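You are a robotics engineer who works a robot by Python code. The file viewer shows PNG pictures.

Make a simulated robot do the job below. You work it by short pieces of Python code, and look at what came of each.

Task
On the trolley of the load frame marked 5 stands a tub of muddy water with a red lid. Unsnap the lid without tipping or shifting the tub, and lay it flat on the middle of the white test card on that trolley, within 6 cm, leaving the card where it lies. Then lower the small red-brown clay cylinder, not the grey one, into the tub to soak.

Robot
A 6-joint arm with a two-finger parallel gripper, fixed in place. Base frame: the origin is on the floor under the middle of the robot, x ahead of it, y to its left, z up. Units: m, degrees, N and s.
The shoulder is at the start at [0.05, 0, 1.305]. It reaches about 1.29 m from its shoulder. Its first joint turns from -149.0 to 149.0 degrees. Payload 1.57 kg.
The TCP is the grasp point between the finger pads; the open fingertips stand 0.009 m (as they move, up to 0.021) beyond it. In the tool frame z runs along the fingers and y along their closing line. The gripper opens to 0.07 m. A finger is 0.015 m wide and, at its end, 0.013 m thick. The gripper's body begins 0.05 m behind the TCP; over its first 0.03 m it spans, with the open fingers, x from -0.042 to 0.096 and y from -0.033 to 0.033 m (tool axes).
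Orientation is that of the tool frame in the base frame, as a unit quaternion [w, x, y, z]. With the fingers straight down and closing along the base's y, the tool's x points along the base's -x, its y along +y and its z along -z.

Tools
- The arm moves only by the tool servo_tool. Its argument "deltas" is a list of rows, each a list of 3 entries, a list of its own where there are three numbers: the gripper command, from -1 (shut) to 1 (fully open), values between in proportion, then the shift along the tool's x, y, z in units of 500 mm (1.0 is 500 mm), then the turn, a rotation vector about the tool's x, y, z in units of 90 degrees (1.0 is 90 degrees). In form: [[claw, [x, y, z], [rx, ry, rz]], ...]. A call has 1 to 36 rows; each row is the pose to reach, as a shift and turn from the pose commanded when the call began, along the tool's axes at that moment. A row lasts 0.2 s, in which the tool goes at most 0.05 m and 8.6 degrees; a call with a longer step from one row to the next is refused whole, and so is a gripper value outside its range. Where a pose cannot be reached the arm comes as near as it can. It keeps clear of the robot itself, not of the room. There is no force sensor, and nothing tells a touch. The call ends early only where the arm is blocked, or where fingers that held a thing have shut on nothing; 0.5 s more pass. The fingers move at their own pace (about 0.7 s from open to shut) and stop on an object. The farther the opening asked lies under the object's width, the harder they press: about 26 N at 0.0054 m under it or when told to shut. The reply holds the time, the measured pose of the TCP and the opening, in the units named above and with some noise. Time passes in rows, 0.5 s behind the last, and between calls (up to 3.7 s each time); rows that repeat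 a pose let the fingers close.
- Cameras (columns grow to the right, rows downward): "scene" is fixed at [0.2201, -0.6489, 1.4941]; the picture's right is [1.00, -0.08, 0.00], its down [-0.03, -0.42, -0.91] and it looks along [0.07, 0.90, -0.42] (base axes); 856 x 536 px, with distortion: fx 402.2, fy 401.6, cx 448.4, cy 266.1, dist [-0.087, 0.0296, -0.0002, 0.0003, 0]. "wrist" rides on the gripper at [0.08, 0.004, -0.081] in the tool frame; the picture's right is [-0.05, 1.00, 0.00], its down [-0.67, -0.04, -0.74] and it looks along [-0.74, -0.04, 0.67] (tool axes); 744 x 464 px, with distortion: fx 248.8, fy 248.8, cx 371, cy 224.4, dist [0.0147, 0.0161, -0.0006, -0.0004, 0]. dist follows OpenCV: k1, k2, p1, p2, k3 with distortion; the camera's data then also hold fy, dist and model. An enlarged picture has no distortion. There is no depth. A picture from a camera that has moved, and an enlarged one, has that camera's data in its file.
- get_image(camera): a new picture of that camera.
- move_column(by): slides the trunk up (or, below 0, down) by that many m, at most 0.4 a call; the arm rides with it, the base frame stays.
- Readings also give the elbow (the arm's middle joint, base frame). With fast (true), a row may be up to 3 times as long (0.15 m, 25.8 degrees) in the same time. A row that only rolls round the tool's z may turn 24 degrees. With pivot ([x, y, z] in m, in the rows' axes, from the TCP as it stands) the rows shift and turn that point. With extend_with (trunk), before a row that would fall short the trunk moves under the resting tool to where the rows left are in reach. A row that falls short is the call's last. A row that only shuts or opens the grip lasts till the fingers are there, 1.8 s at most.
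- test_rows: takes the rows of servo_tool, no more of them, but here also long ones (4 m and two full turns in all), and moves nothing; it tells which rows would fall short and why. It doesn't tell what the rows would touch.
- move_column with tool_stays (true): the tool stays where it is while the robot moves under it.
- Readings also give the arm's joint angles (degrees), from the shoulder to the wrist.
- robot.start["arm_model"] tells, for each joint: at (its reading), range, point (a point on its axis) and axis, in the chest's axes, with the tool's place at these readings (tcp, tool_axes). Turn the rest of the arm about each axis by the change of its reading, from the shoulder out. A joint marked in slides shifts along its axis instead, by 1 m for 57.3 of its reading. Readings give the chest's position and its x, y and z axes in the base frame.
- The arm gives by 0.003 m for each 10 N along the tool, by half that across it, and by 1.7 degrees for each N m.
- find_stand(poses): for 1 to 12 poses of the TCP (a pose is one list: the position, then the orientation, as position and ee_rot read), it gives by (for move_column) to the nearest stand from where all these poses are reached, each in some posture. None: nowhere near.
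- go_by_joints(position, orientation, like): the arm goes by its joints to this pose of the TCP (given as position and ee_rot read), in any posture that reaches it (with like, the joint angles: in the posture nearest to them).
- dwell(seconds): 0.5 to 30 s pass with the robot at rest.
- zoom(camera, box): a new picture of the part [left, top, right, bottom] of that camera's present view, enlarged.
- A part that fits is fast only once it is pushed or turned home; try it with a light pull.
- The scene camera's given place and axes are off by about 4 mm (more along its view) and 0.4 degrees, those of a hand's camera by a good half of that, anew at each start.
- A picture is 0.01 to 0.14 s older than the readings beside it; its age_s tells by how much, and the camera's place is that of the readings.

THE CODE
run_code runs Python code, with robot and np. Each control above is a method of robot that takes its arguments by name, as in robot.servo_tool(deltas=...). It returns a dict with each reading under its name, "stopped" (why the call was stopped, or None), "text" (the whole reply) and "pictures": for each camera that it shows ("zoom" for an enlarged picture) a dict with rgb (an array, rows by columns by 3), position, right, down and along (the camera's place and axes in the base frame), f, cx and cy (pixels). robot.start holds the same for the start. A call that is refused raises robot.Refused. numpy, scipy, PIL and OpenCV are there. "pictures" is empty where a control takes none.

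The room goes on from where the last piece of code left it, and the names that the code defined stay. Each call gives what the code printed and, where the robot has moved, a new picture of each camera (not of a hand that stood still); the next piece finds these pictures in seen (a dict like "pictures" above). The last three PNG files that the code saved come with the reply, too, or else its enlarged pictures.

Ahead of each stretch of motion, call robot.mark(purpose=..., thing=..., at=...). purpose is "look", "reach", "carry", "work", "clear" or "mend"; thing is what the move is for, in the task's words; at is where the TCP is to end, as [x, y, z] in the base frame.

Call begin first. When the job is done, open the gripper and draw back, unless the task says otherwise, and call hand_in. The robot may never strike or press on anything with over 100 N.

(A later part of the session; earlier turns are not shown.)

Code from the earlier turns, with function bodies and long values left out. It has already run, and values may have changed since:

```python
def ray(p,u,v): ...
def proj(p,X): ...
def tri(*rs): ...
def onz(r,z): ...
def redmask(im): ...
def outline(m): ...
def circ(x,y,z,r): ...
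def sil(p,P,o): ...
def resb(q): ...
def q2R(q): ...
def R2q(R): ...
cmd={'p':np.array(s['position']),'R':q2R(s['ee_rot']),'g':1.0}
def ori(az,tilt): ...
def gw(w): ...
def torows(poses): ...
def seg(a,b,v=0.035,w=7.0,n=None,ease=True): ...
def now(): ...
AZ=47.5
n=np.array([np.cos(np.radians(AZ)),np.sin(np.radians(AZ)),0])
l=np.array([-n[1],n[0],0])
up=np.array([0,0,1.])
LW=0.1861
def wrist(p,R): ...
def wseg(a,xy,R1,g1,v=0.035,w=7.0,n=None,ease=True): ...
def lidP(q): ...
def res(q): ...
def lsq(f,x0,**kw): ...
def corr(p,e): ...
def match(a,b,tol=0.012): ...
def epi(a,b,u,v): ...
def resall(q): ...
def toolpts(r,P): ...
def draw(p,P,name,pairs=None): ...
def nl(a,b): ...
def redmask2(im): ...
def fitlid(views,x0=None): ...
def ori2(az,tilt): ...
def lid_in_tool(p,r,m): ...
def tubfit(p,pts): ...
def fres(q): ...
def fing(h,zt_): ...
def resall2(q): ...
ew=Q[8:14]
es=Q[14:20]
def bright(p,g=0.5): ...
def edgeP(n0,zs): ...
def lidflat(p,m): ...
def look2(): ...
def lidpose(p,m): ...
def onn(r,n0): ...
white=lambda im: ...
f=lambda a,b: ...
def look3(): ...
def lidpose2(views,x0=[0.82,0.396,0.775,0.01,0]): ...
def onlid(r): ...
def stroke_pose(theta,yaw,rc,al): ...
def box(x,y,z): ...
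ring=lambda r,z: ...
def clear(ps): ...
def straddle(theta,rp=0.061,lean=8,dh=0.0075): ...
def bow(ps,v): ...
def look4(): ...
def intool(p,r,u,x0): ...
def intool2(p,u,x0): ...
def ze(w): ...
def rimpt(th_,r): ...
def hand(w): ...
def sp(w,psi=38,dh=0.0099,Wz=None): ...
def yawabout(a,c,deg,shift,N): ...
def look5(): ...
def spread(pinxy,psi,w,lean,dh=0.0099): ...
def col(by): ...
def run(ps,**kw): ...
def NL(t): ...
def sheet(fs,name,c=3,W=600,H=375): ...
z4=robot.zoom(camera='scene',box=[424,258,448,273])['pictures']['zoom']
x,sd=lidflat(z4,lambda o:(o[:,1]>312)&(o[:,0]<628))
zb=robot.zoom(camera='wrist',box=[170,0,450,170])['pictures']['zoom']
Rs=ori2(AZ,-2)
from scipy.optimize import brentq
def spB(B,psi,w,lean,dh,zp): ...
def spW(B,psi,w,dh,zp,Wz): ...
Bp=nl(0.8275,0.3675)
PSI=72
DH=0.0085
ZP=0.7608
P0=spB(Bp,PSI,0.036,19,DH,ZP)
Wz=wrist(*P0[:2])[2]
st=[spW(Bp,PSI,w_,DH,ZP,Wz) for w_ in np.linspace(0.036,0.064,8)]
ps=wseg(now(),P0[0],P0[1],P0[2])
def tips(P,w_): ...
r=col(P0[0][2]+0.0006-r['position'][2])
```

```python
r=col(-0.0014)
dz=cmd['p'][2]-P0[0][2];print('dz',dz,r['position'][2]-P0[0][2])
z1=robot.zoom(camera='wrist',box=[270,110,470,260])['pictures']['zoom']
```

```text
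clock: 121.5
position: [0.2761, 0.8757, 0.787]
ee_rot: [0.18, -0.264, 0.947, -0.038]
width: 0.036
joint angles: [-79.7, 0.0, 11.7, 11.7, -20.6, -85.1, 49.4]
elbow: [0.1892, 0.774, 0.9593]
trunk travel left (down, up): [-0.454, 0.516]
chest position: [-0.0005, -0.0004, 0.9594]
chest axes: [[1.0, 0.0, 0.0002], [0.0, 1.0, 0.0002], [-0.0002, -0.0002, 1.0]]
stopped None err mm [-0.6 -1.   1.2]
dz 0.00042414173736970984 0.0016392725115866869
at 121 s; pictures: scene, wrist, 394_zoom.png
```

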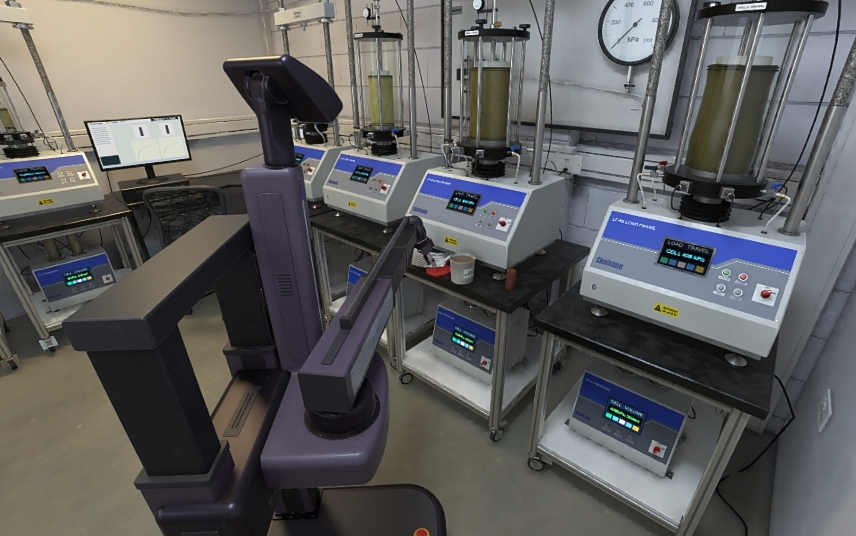

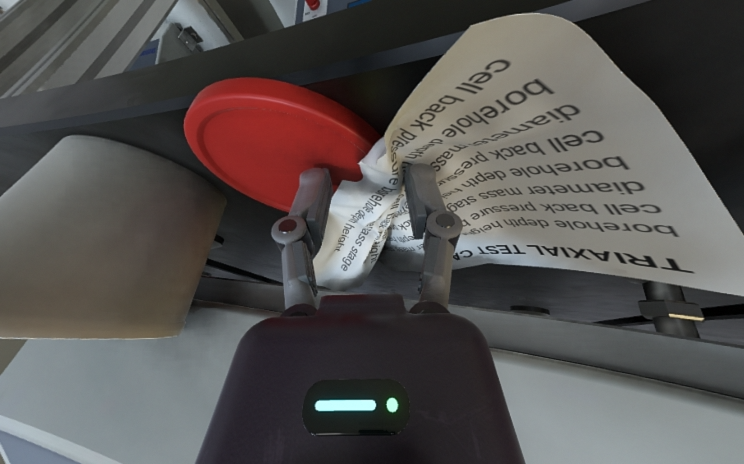

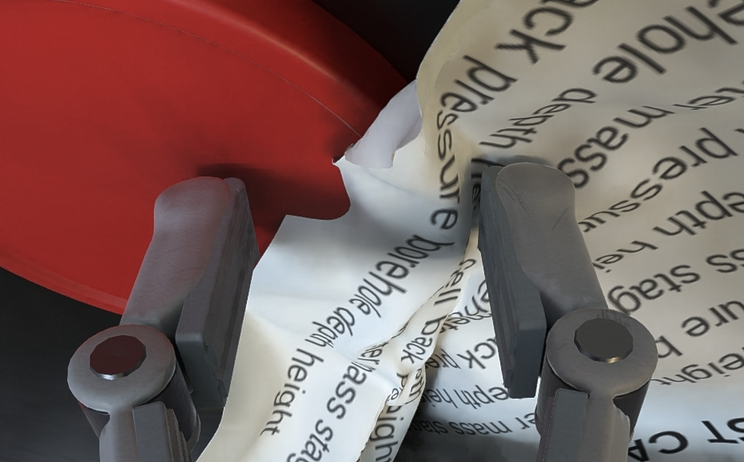

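```python
Wz=wrist(cmd['p'],cmd['R'])[2]
ws=np.linspace(0.036,0.064,8)
st=[spW(Bp,PSI,w_,0.0080,ZP-0.0005,Wz) for w_ in ws];print([round(a,1) for _,a in st])
ps=[s for s,_ in st];ps=[ps[0]]+ps
robot.mark(purpose='mend',thing='white test card',at=ps[-1][0].tolist())
r=run(ps)
a,b=look5();z1=robot.zoom(camera='wrist',box=[270,110,470,260])['pictures']['zoom']
```

```text
[18.2, 17.9, 17.4, 16.7, 15.8, 14.5, 12.7, 10.2]
clock: 123.5
position: [0.2745, 0.8883, 0.7796]
ee_rot: [0.1, -0.256, 0.961, -0.029]
width: 0.0655
joint angles: [-78.2, 0.0, 12.3, 12.3, -11.8, -87.8, 48.7]
elbow: [0.2142, 0.7915, 0.96]
joints allow a turn about the tool's z of: [120.0, -220.0]
trunk travel left (down, up): [-0.454, 0.516]
chest position: [-0.0005, -0.0007, 0.959]
chest axes: [[1.0, 0.0, 0.0002], [0.0, 1.0, 0.0007], [-0.0002, -0.0007, 1.0]]
stopped None err mm [ 0.4 -0.9  2.8] deg [ 0.28 -0.08  0.17]
at 124 s; pictures: scene, wrist, 397_zoom.png, 398_zoom.png, 399_zoom.png
```

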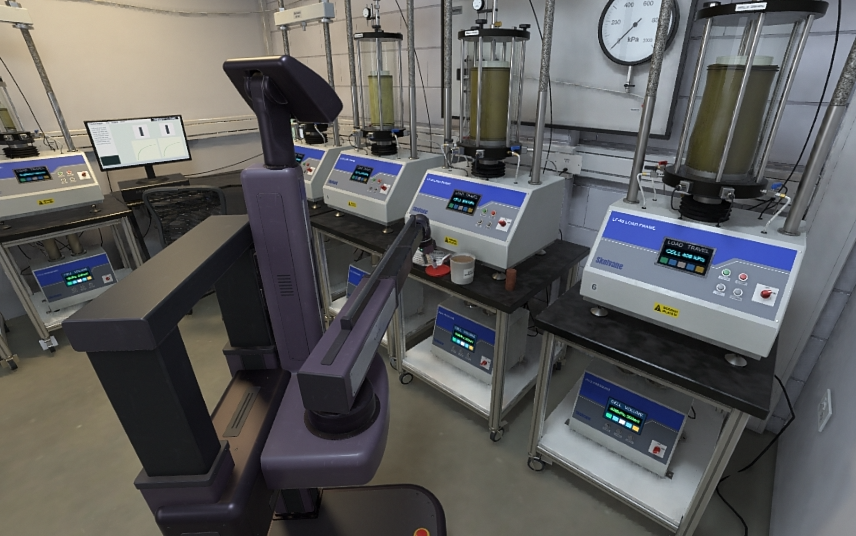

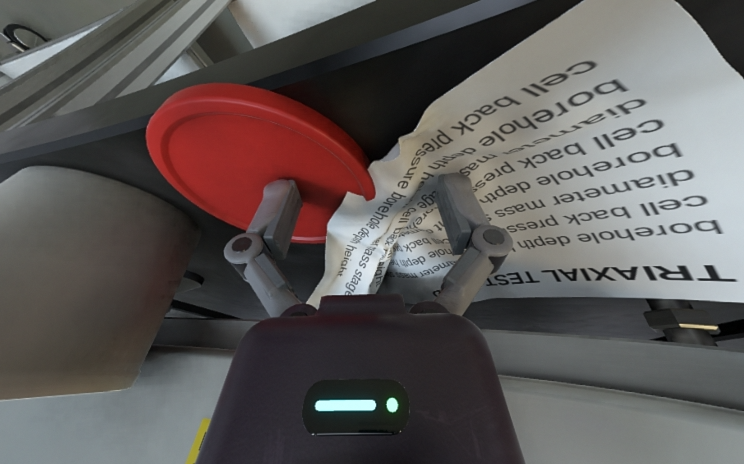

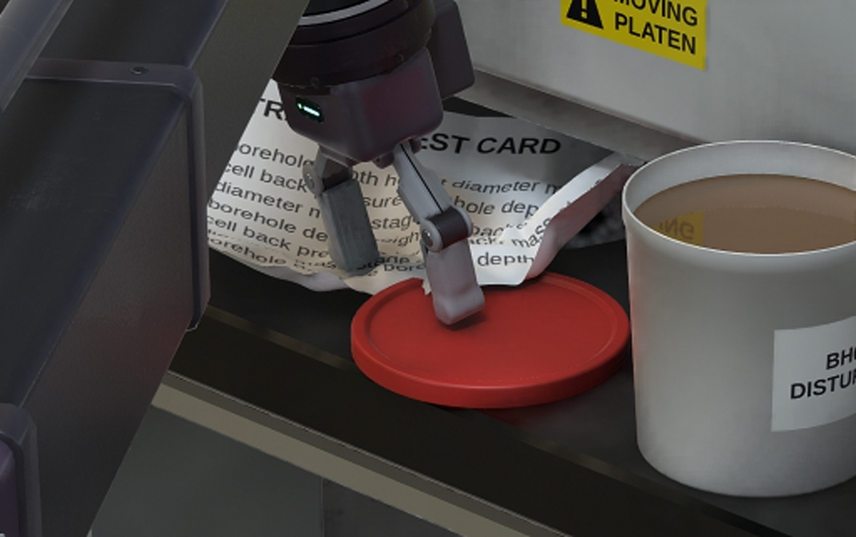

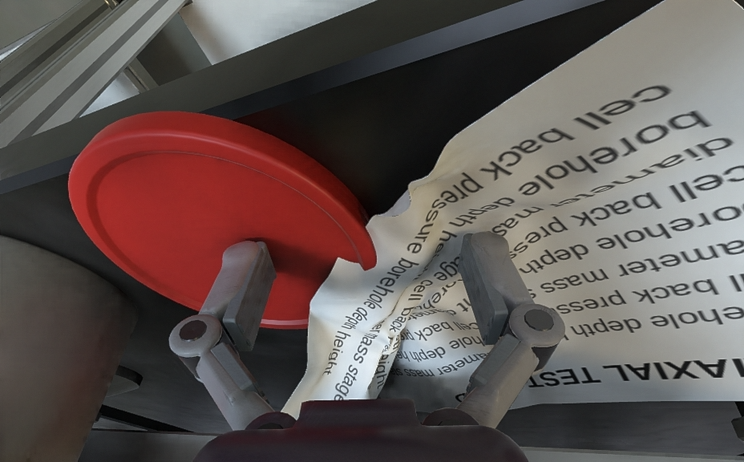

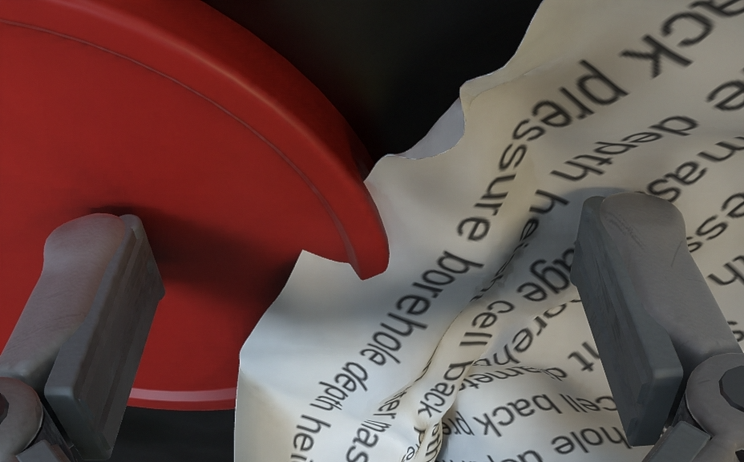

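```python
z4=robot.zoom(camera='scene',box=[424,258,448,273])['pictures']['zoom']
Lp,LR=lidpose2([(corr(z4,es),lambda o:(o[:,1]>325)&(o[:,0]<620)),(corr(b,ew),lambda o:(o[:,1]<225)|(o[:,0]<190))],[0.834,0.345,0.769,0,0])
def pol(X):
    v=X-Lp;return round(np.degrees(np.arctan2(v@l,v@n))),np.hypot(v@l,v@n).round(4)
Z=corr(z1,ew)
for px,zz in [((303,251),0.7682),((350,264),0.7685),((362,279),0.7693),((388,265),0.768),((363,181),0.763),((241,351),0.770)]:
    X=onz(ray(Z,*px),zz);print(px,NL(X),pol(X))
T=tips((np.array(r['position']),q2R(r['ee_rot']),0),0.0655);print([NL(t).tolist() for t in T])
```

```text
[0.8338 0.3498 0.7697] [-0.1 -0.4] 0.4062870405764858
(303, 251) [0.8417 0.3878 0.7682] (78, np.float64(0.0389))
(350, 264) [0.8462 0.394  0.7685] (74, np.float64(0.0459))
(362, 279) [0.8494 0.3949 0.7693] (71, np.float64(0.0477))
(388, 265) [0.8485 0.3996 0.768 ] (74, np.float64(0.0519))
(363, 181) [0.8347 0.4003 0.763 ] (89, np.float64(0.0505))
(241, 351) [0.8638 0.3643 0.77  ] (26, np.float64(0.0334))
[[0.8455, 0.429, 0.7641], [0.8489, 0.4394, 0.7629], [0.8586, 0.4249, 0.7666], [0.8621, 0.4353, 0.7654], [0.8251, 0.3671, 0.7711], [0.8217, 0.3567, 0.7723], [0.8383, 0.3631, 0.7736], [0.8349, 0.3527, 0.7748]]
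at 124 s; pictures: 401_zoom.png
```

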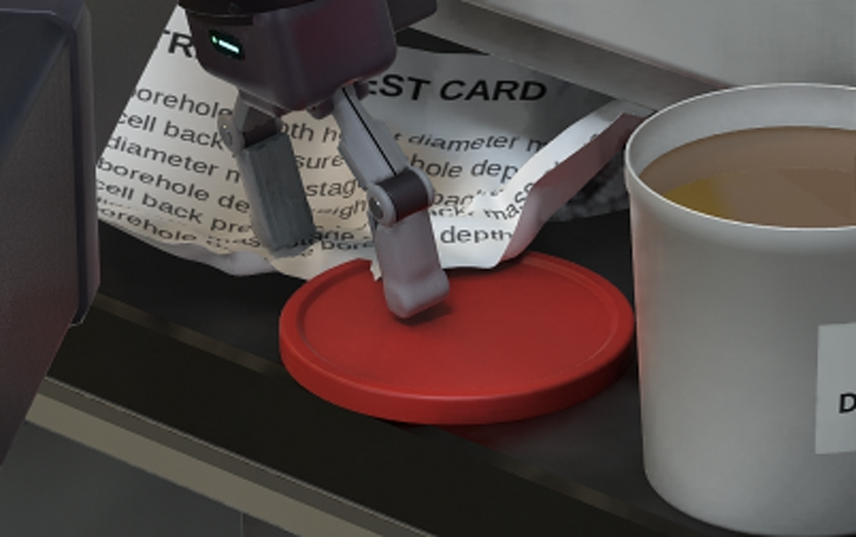

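```python
w=robot.get_image(camera='wrist')['pictures']['wrist'];wc=corr(w,ew);A=corr(a,es)
for nm,pa,pb in [('R',(272,109),(690,272)),('d(iam)',(219,188),(682,152)),('b(ore)4',(212,210),(657,126)),('c(ell)5',(209,226),(632,103))]:
    X,e=tri(ray(A,*pa),ray(wc,*pb));print(nm,NL(X),np.round(e,4))
P=np.array([nl(0.868+0.019*np.cos(t),0.585+0.019*np.sin(t))+up*zz for t in np.linspace(0,6.28,16) for zz in (0.76,0.80,0.837)])
draw(wc,P,'a.png');zz_=robot.zoom(camera='scene',box=[385,225,465,285])['pictures']['zoom'];draw(corr(zz_,es),P,'b.png')
```

```text
R [0.9035 0.5211 0.7898] [0.0008 0.0008]
d(iam) [0.8388 0.4938 0.7822] [0.0028 0.0028]
b(ore)4 [0.8279 0.4864 0.7796] [0.0016 0.0016]
c(ell)5 [0.8192 0.4795 0.7781] [0.0012 0.0012]
at 124 s; pictures: a.png, b.png
```

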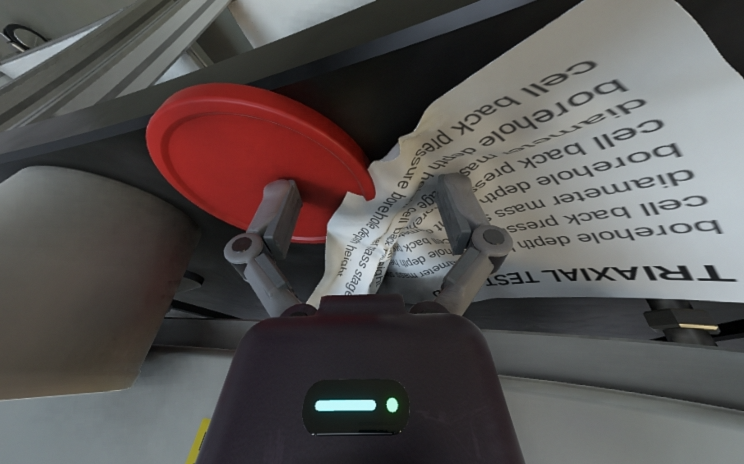

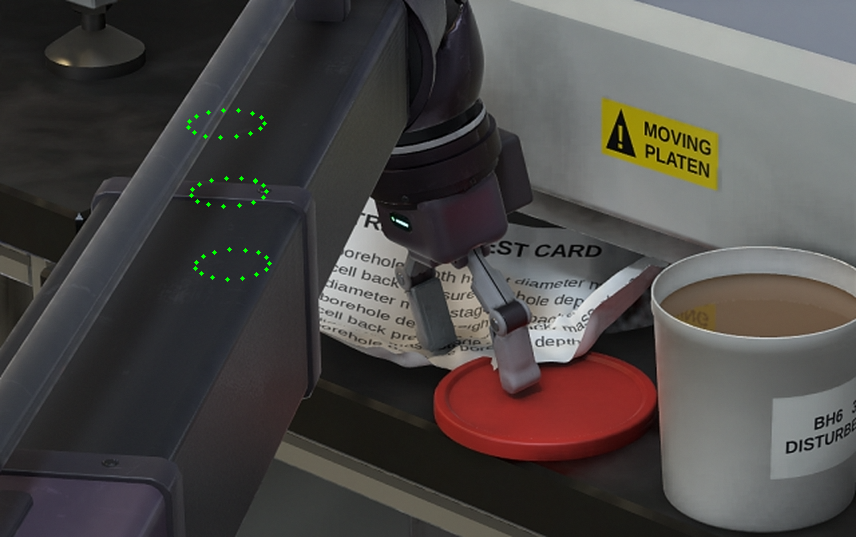

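```python
sh=nl(-0.009,-0.012)
a0=now();ps=seg(a0,(a0[0]+sh,a0[1],a0[2]),n=4)
B1=Bp+sh
ps+=[spW(B1,PSI,0.064,0.008,ZP+0.006,Wz)[0],spW(B1,PSI,0.062,0.008,ZP+0.012,Wz)[0]]
B2=B1+nl(0.001,0.008)
for t in (0.33,0.67,1): ps.append(spW(B1+(B2-B1)*t,PSI,0.062+(0.034-0.062)*t,0.008,ZP+0.012,Wz)[0])
clear(ps);print(robot.test_rows(deltas=torows(ps))['text'])
robot.mark(purpose='mend',thing='white test card',at=ps[-1][0].tolist())
r=run(ps);a,b=look5();z1=robot.zoom(camera='wrist',box=[270,90,470,240])['pictures']['zoom']
```

```text
gap to frame 0.0166 gap to tub 0.0641 lowest 0.7597
every row is in reach
clock: 125.7
position: [0.2719, 0.8646, 0.796]
ee_rot: [0.251, -0.262, 0.932, -0.016]
width: 0.0339
joint angles: [-81.1, 0.0, 10.8, 10.8, -27.6, -80.0, 52.1]
elbow: [0.1668, 0.7462, 0.9599]
joints allow a turn about the tool's z of: [120.0, -220.0]
trunk travel left (down, up): [-0.454, 0.516]
chest position: [-0.0005, -0.0001, 0.9589]
chest axes: [[1.0, 0.0, 0.0002], [0.0, 1.0, -0.0001], [-0.0002, 0.0001, 1.0]]
stopped None err mm [-0.5 -1.2 -1. ] deg [-0.41  0.24  0.65]
at 126 s; pictures: scene, wrist, 406_zoom.png, 407_zoom.png, 408_zoom.png
```

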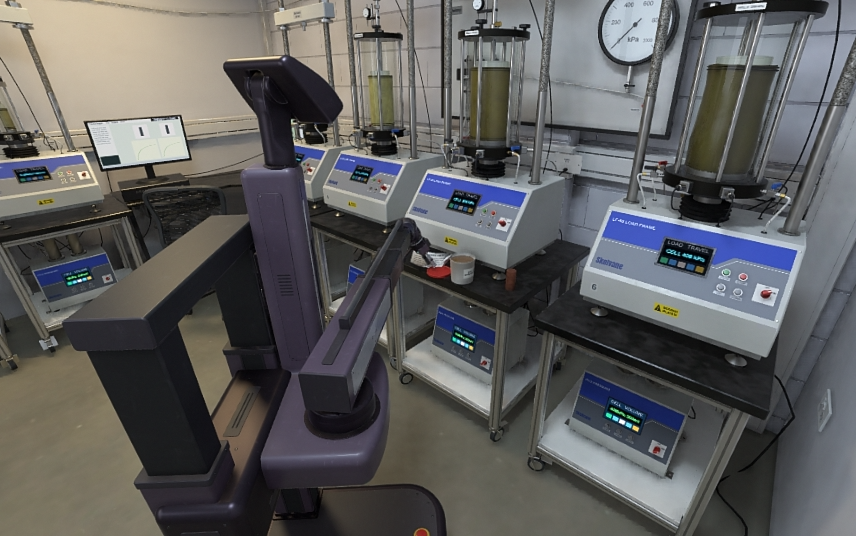

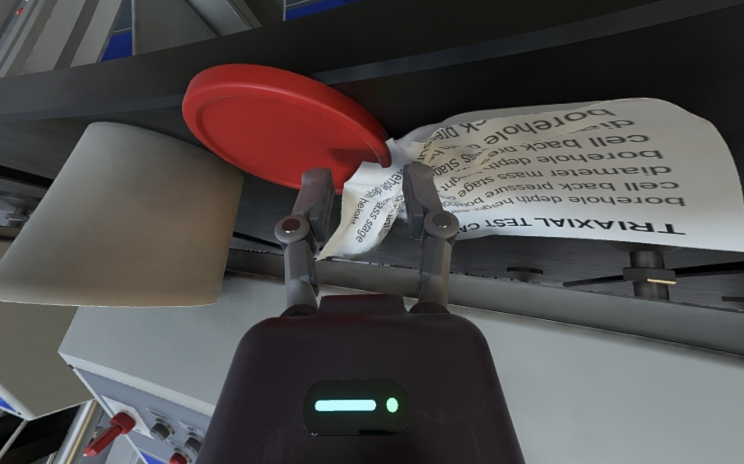

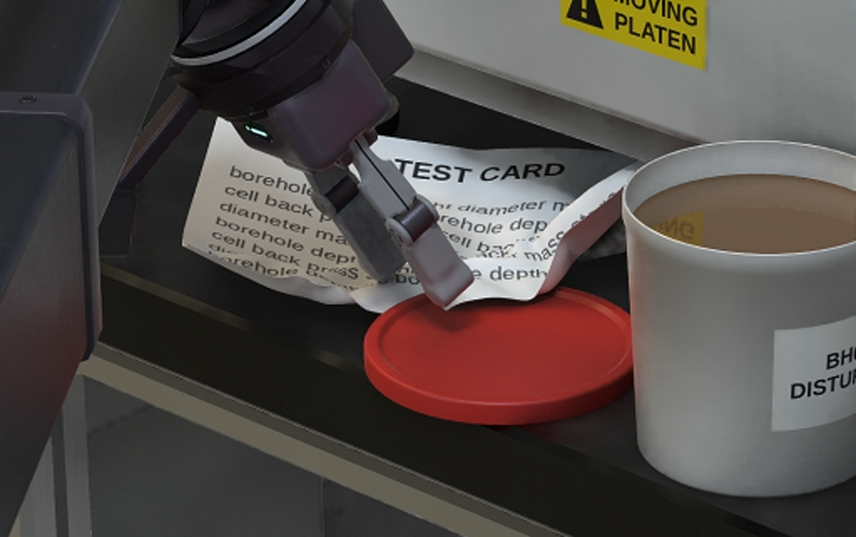

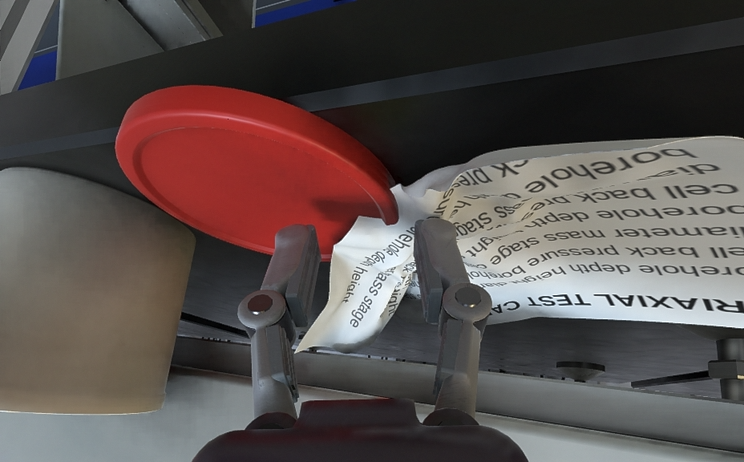

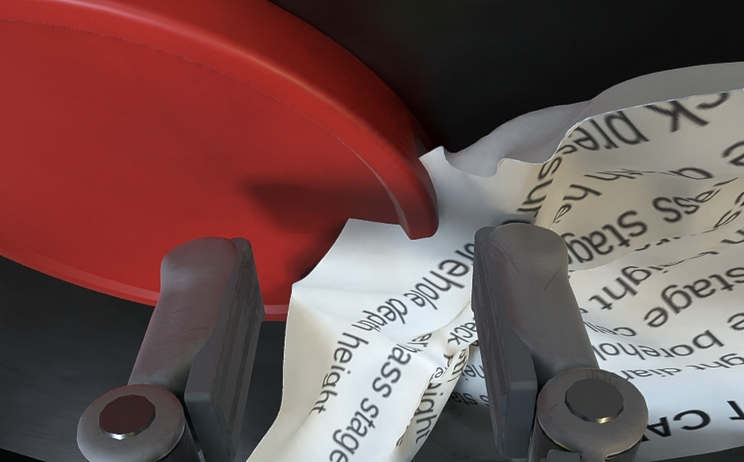

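```python
z4=robot.zoom(camera='scene',box=[424,258,448,273])['pictures']['zoom']
Lp,LR=lidpose2([(corr(z4,es),lambda o:(o[:,1]>330)&(o[:,0]<625)),(corr(b,ew),lambda o:(o[:,1]<165)|(o[:,0]<260))],[0.825,0.338,0.769,0,0])
B3=np.array([Lp[0],Lp[1],0])+nl(-0.002,0.0255);PS=68
ps=[spW((B2+B3)/2,70,0.034,0.0085,ZP+0.007,Wz)[0],spW(B3,PS,0.034,0.0089,ZP+0.002,Wz)[0],spW(B3,PS,0.034,0.0089,0.7597,Wz)[0]]
for w_ in np.linspace(0.034,0.064,8): ps.append(spW(B3,PS,w_,0.0089,0.7597+0.0005*((w_-0.034)/0.03)**2,Wz)[0])
clear(ps);print(robot.test_rows(deltas=torows(ps))['text']);print([(NL(t).tolist(),pol(t)) for t in tips(ps[2],0.034)])
draw(corr(z1,ew),tips(ps[2],0.034),'a.png')
```

```text
[0.8271 0.3371 0.771 ] [-1.2  0.5] 1.056948748850265
gap to frame 0.0142 gap to tub 0.071 lowest 0.7588
every row is in reach
[([0.8363, 0.3941, 0.7609], (81, np.float64(0.0578))), ([0.8404, 0.4042, 0.7588], (79, np.float64(0.0684))), ([0.849, 0.3899, 0.765], (67, np.float64(0.0572))), ([0.8531, 0.3999, 0.7629], (67, np.float64(0.068))), ([0.8239, 0.3632, 0.7675], (97, np.float64(0.0263))), ([0.8198, 0.3532, 0.7696], (114, np.float64(0.0177))), ([0.8365, 0.359, 0.7716], (67, np.float64(0.0238))), ([0.8325, 0.349, 0.7737], (65, np.float64(0.013)))]
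at 126 s; pictures: scene, wrist, a.png
```

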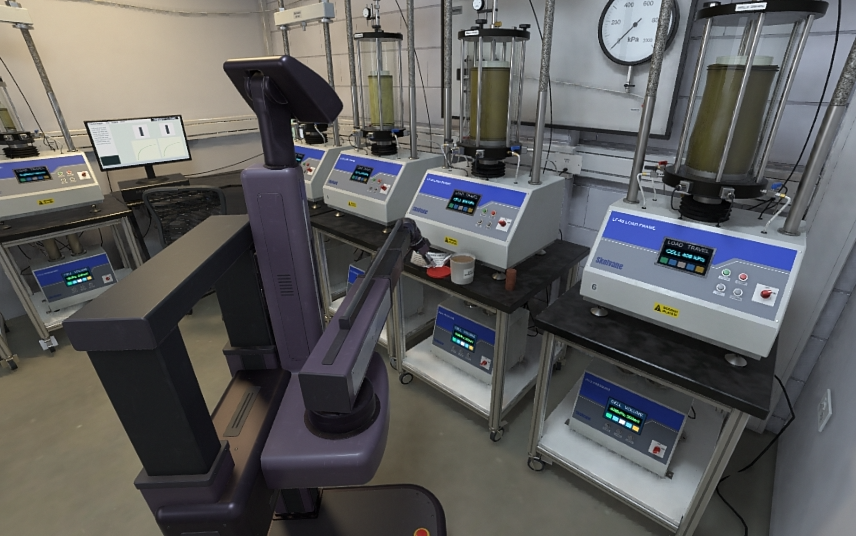

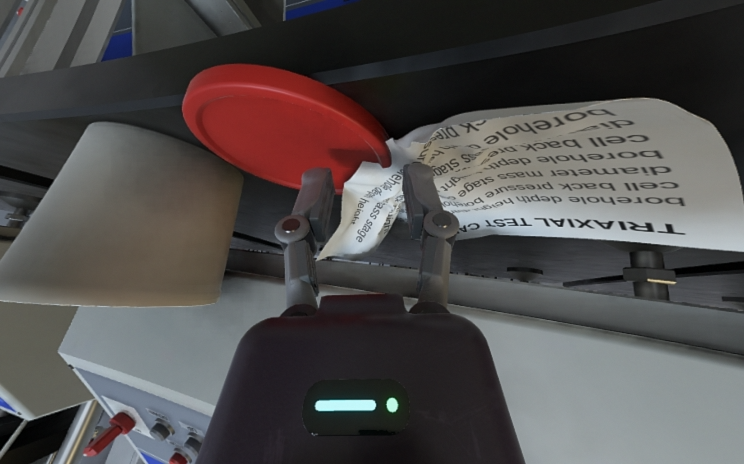

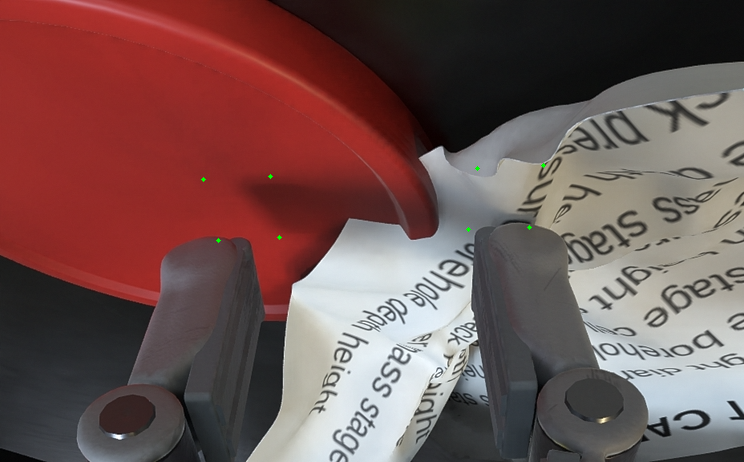

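```python
B3=np.array([Lp[0],Lp[1],0])+nl(-0.002,0.029);PS=68
ps=[spW((B2+B3)/2,70,0.034,0.0085,ZP+0.007,Wz)[0],spW(B3,PS,0.034,0.0087,ZP+0.002,Wz)[0],spW(B3,PS,0.034,0.0087,0.7599,Wz)[0]]
for w_ in np.linspace(0.034,0.064,8): ps.append(spW(B3,PS,w_,0.0087,0.7599+0.0004*((w_-0.034)/0.03)**2,Wz)[0])
robot.mark(purpose='mend',thing='white test card',at=ps[-1][0].tolist())
r=run(ps);a,b=look5();z1=robot.zoom(camera='wrist',box=[270,110,470,260])['pictures']['zoom']
```

```text
clock: 128.3
position: [0.2752, 0.8856, 0.7763]
ee_rot: [0.1, -0.224, 0.969, -0.034]
width: 0.0656
joint angles: [-78.2, 0.0, 12.3, 12.3, -12.2, -88.8, 52.2]
elbow: [0.2131, 0.7921, 0.959]
joints allow a turn about the tool's z of: [120.0, -220.0]
trunk travel left (down, up): [-0.454, 0.516]
chest position: [0.0003, 0.0002, 0.958]
chest axes: [[1.0, 0.0, 0.0003], [0.0, 1.0, 0.0004], [-0.0003, -0.0004, 1.0]]
stopped None err mm [-0.4 -1.7 -0.9] deg [-0.08  0.19  0.06]
at 128 s; pictures: scene, wrist, 414_zoom.png, 415_zoom.png, 416_zoom.png
```

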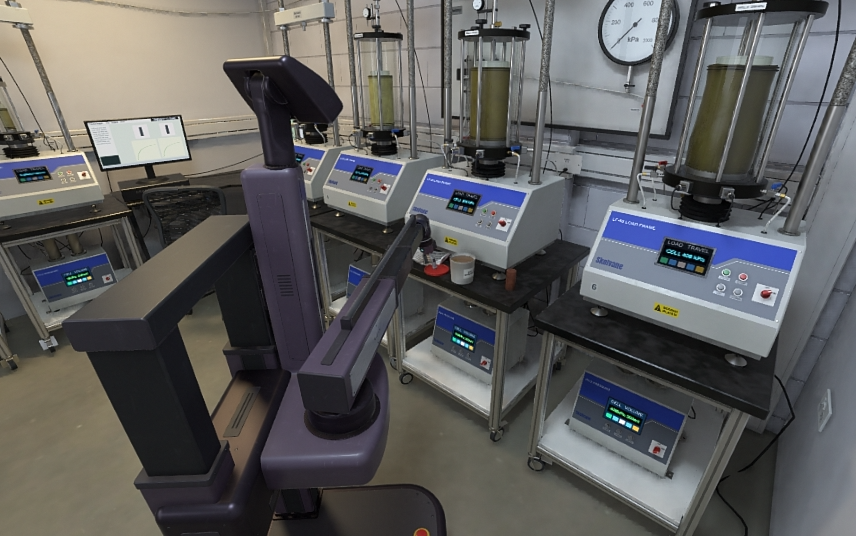

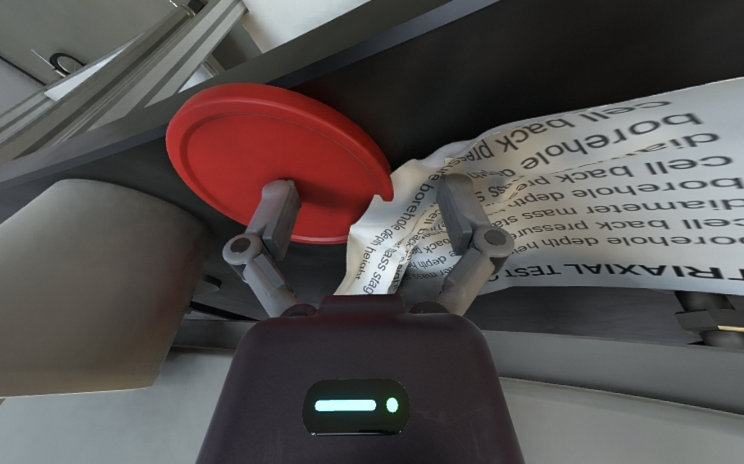

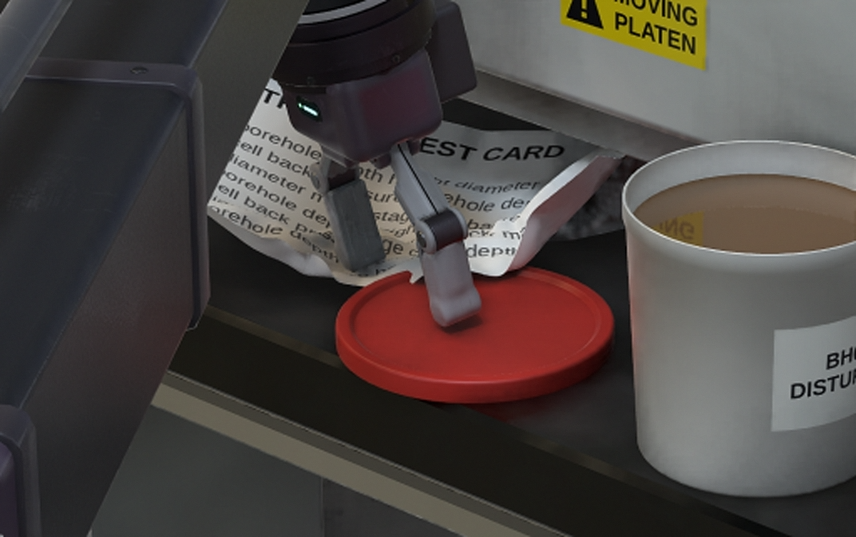

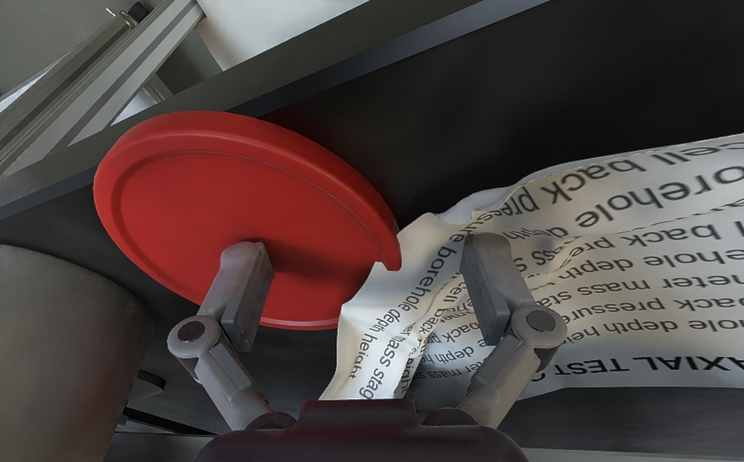

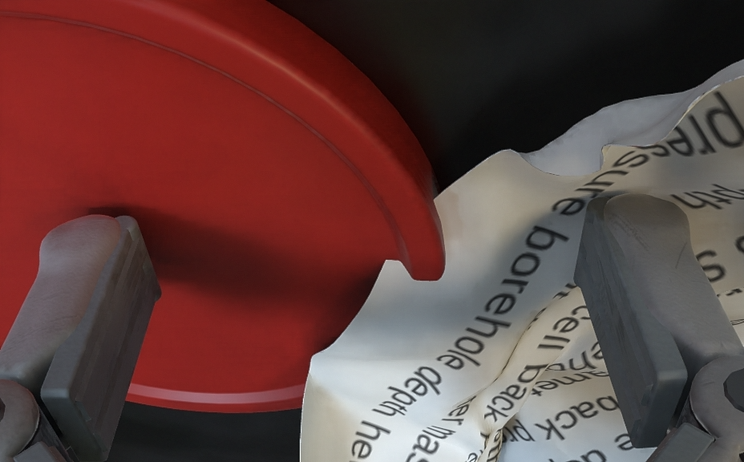

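```python
z4=robot.zoom(camera='scene',box=[424,258,448,273])['pictures']['zoom']
Lp,LR=lidpose2([(corr(z4,es),lambda o:(o[:,1]>335)|(o[:,0]>560)),(corr(b,ew),lambda o:(o[:,1]<215)|(o[:,0]<190))],[0.83,0.355,0.769,0,0])
Z=corr(z1,ew)
for px,zz in [((385,260),0.7682),((412,280),0.7693),((443,272),0.768),((435,200),0.763),((312,355),0.770),((505,150),0.762)]:
    X=onz(ray(Z,*px),zz);print(px,NL(X),pol(X))
```

```text
[0.8352 0.3555 0.769 ] [ 0.1 -0.9] 0.8560201276395711
(385, 260) [0.8489 0.3973 0.7682] (72, np.float64(0.044))
(412, 280) [0.8537 0.4    0.7693] (67, np.float64(0.0482))
(443, 272) [0.8548 0.4048 0.768 ] (68, np.float64(0.0531))
(435, 200) [0.8439 0.4074 0.763 ] (81, np.float64(0.0526))
(312, 355) [0.8688 0.3734 0.77  ] (28, np.float64(0.038))
(505, 150) [0.8386 0.4198 0.762 ] (87, np.float64(0.0644))
at 128 s; pictures: 418_zoom.png
```

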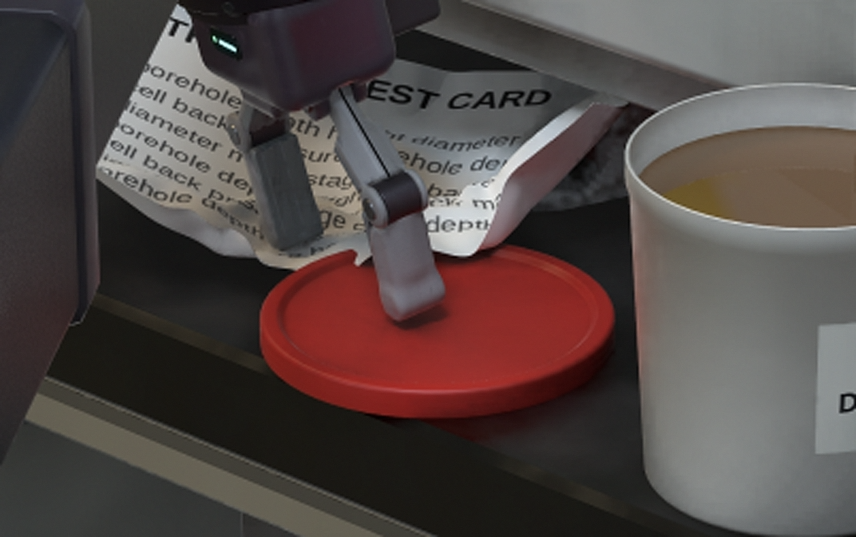

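```python
sh=nl(-0.018,-0.012)
a0=now();ps=seg(a0,(a0[0]+sh,a0[1],a0[2]),n=5)
robot.mark(purpose='mend',thing='red lid',at=ps[-1][0].tolist())
r=run(ps)
r=col(0.045)
a,b=look5()
```

```text
clock: 129.7
position: [0.2716, 0.8661, 0.7773]
ee_rot: [0.1, -0.224, 0.969, -0.03]
width: 0.0658
joint angles: [-78.1, 0.0, 11.7, 11.7, -11.8, -88.3, 52.3]
elbow: [0.2144, 0.7712, 0.9601]
joints allow a turn about the tool's z of: [120.0, -220.0]
trunk travel left (down, up): [-0.454, 0.516]
chest position: [0.0003, 0.0002, 0.958]
chest axes: [[1.0, 0.0, 0.0004], [0.0, 1.0, 0.0005], [-0.0004, -0.0005, 1.0]]
stopped None err mm [-0.7  0.1  0.1] deg [-0.52  0.09  0.1 ]
clock: 130.8
position: [0.2729, 0.8657, 0.8207]
ee_rot: [0.102, -0.223, 0.969, -0.033]
width: 0.0646
joint angles: [-78.1, 0.0, 11.7, 11.7, -12.1, -88.5, 52.2]
elbow: [0.2126, 0.7697, 1.0052]
trunk travel left (down, up): [-0.499, 0.471]
chest position: [0.0007, -0.0006, 1.003]
chest axes: [[1.0, 0.0, 0.0002], [0.0, 1.0, -0.0001], [-0.0002, 0.0001, 1.0]]
stopped None err mm [ 0.6 -0.3 -1.5]
at 131 s; pictures: scene, wrist, 421_zoom.png, 422_zoom.png
```

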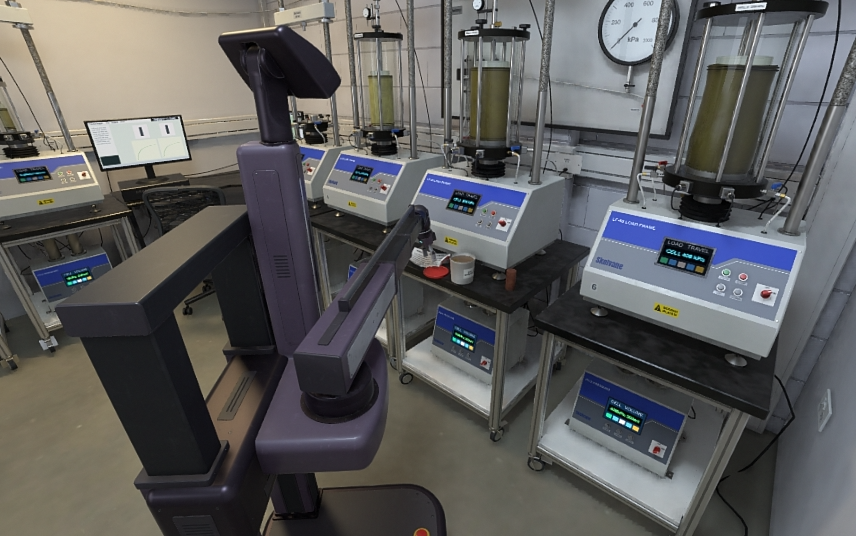

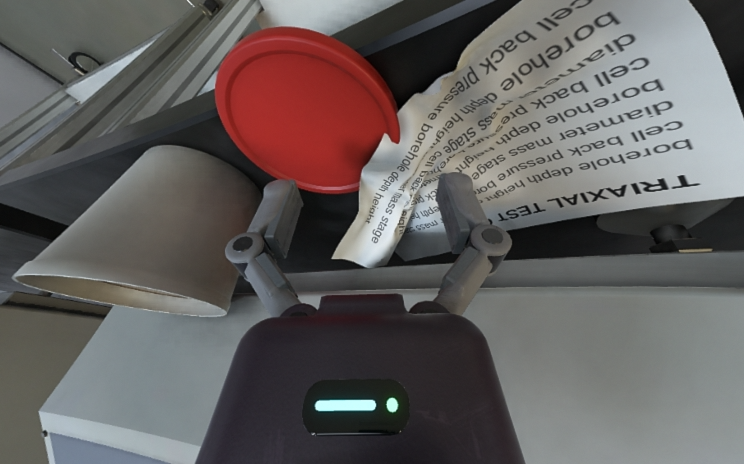

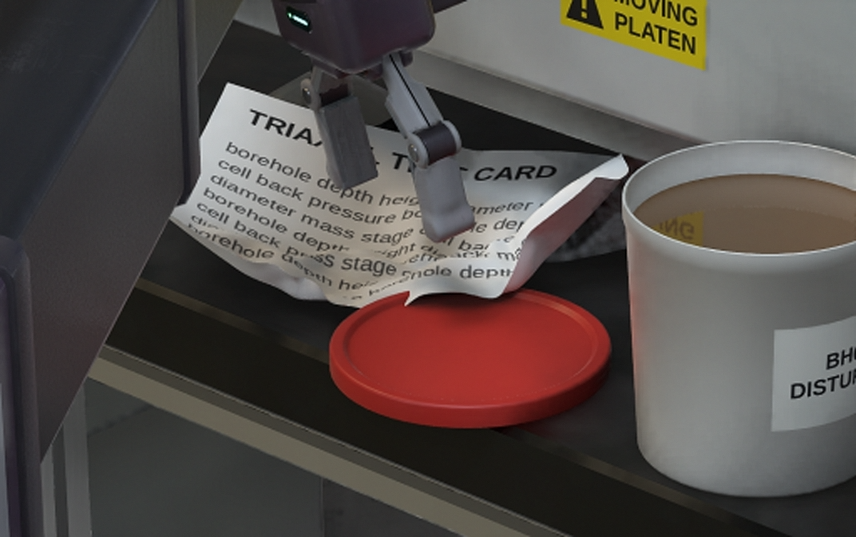

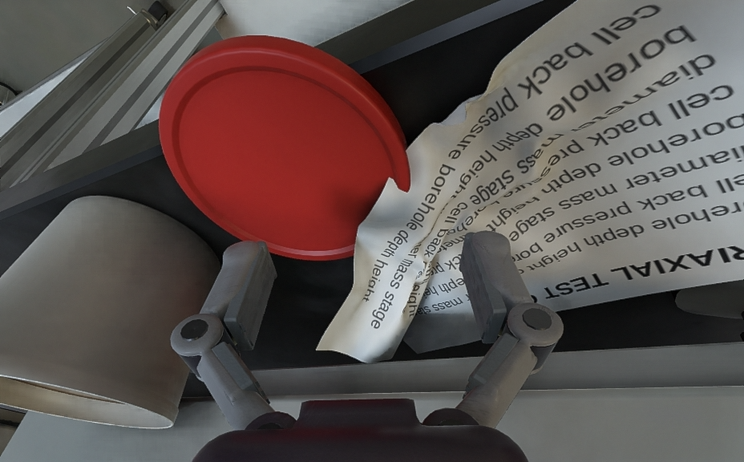

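```python
z4=robot.zoom(camera='scene',box=[424,258,448,273])['pictures']['zoom']
Lp,LR=lidpose2([(corr(z4,es),lambda o:(o[:,1]>335)|(o[:,0]>540)),(corr(b,ew),lambda o:(o[:,1]<135)|(o[:,0]<215))],[0.817,0.347,0.769,0,0])
DA=12
u_=n*np.cos(np.radians(DA))+l*np.sin(np.radians(DA))
Rs=ori2(AZ+DA,-2)
pre=Lp-u_*0.090
ps=wseg(now(),pre,Rs,gw(0.022),v=0.04,w=7)
print(len(ps),NL(ps[-1][0]));t=robot.test_rows(deltas=torows(ps))['text'];print(t);clear(ps)
```

```text
[0.8171 0.3457 0.7699] [-0.6 -0.3] 0.5085141935620479
22 [0.729  0.327  1.0105]
every row is in reach
gap to frame 0.035 gap to tub -0.0057 lowest 0.8051
at 131 s; pictures: scene, wrist, 424_zoom.png
```

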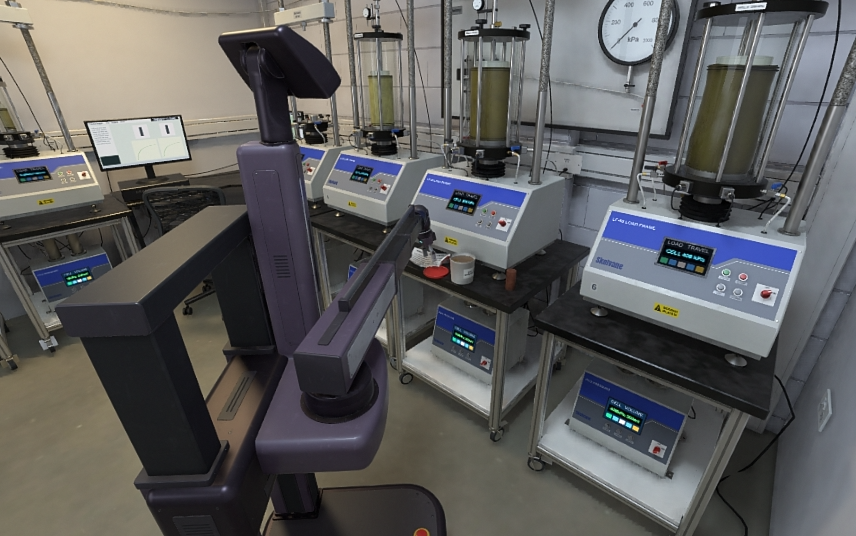

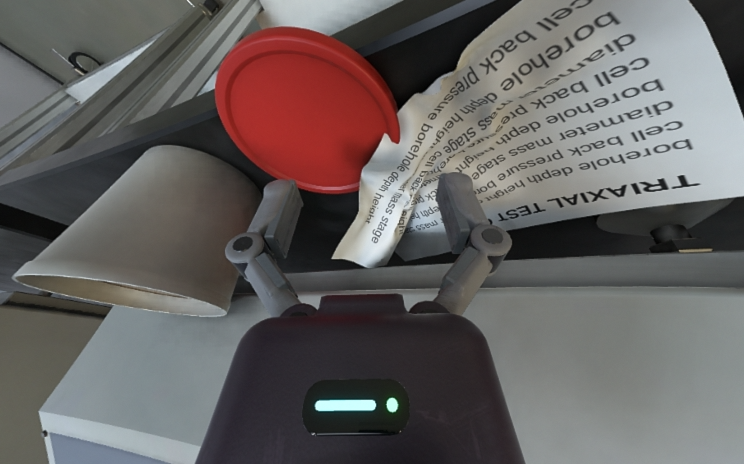

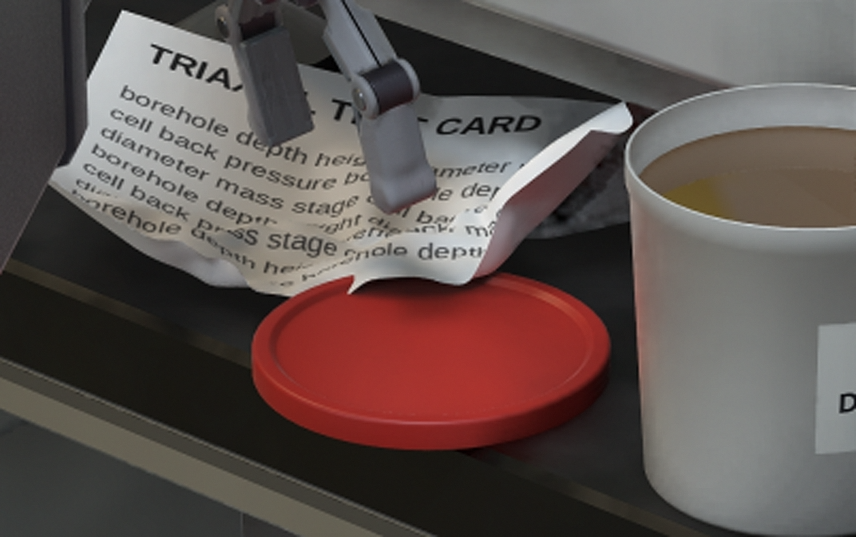

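```python
def tseg(a,xy,R1,g1,v=0.035,w=7.0,n=None,ease=True):
    p0,R0,g0=a;Wz=wrist(p0,R0)[2]
    p1=np.array([xy[0],xy[1],Wz+R1.apply([0,0,LW])[2]])
    return [(np.array([p[0],p[1],Wz+R.apply([0,0,LW])[2]]),R,g) for p,R,g in seg(a,(p1,R1,g1),v,w,n,ease)]
ps=tseg(now(),pre,Rs,gw(0.022),v=0.04,w=7.5)
print(len(ps),robot.test_rows(deltas=torows(ps))['text']);clear(ps)
P=np.concatenate([p+R.apply(hand((g+1)*0.035)) for p,R,g in ps]);t=P[P[:,2]<0.89];print((np.hypot(t@n-0.8325,t@l-0.2246).min()-0.05))
print((ps[-1][0]+ps[-1][1].apply(hand(0.022))@np.eye(3)@n[:,None]*0)[0], ((ps[-1][0]+ps[-1][1].apply(hand(0.022)))@n).max())
```

```text
21 every row is in reach
gap to frame 0.0371 gap to tub 0.0582 lowest 0.8051
0.05683886554669473
[0.25145079 0.75838777 1.01049121] 0.7515917137956966
at 131 s; pictures: scene, wrist
```

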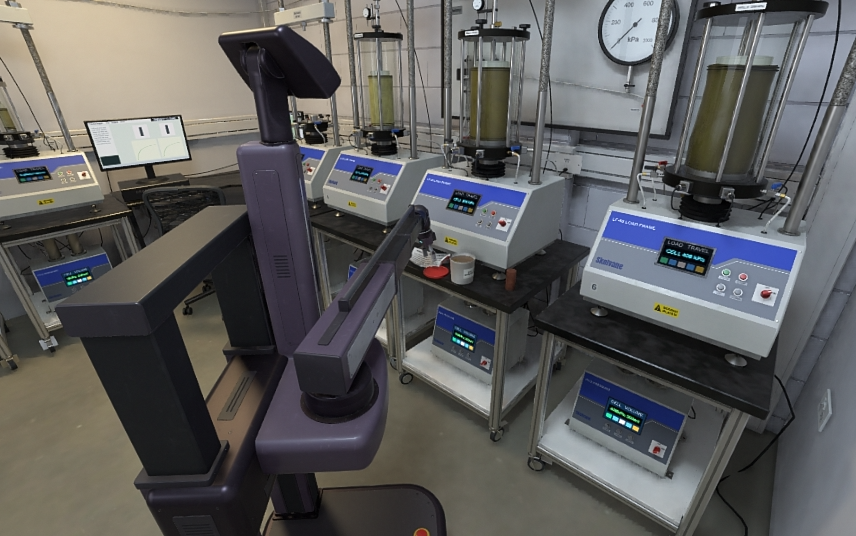

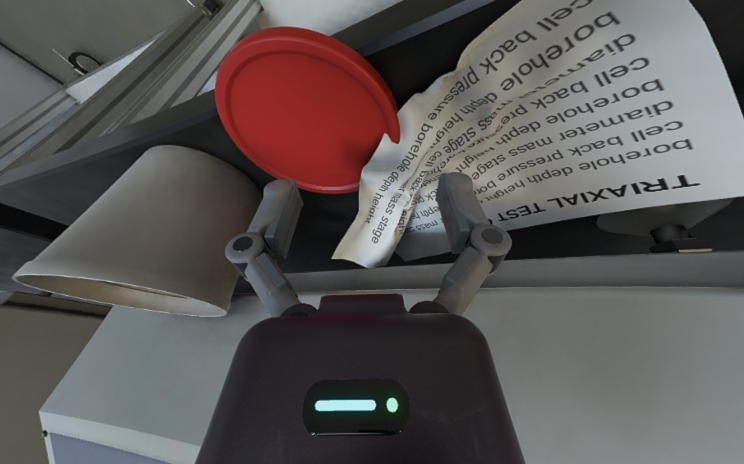

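```python
robot.mark(purpose='mend',thing='red lid',at=[pre[0],pre[1],0.7642])
r=run(ps)
hi=robot.zoom(camera='wrist',box=[460,100,744,400])['pictures']['zoom']
r=col(0.7642-cmd['p'][2])
a,b=look5()
```

```text
clock: 135.4
position: [0.2509, 0.7584, 1.01]
ee_rot: [0.691, -0.673, 0.183, -0.188]
width: 0.0216
joint angles: [-79.9, 0.0, 3.6, 3.6, -94.7, -20.4, 4.5]
elbow: [0.1401, 0.5013, 1.0032]
joints allow a turn about the tool's z of: [160.0, -170.0]
trunk travel left (down, up): [-0.499, 0.471]
chest position: [-0.0004, 0.0005, 1.0043]
chest axes: [[1.0, 0.0, 0.0002], [0.0, 1.0, -0.0001], [-0.0002, 0.0001, 1.0]]
stopped None err mm [-0.6  0.  -0.5] deg [-0.49 -0.07 -0.01]
clock: 138.7
position: [0.2502, 0.7575, 0.7635]
ee_rot: [0.693, -0.671, 0.184, -0.188]
width: 0.0216
joint angles: [-79.9, 0.0, 3.6, 3.6, -95.4, -20.5, 5.1]
elbow: [0.139, 0.5, 0.7581]
trunk travel left (down, up): [-0.252, 0.718]
chest position: [-0.0004, -0.0002, 0.7573]
chest axes: [[1.0, 0.0, 0.0002], [0.0, 1.0, -0.0001], [-0.0002, 0.0001, 1.0]]
stopped None err mm [-1.3 -0.9 -0.7]
at 139 s; pictures: scene, wrist, 430_zoom.png, 432_zoom.png, 433_zoom.png
```

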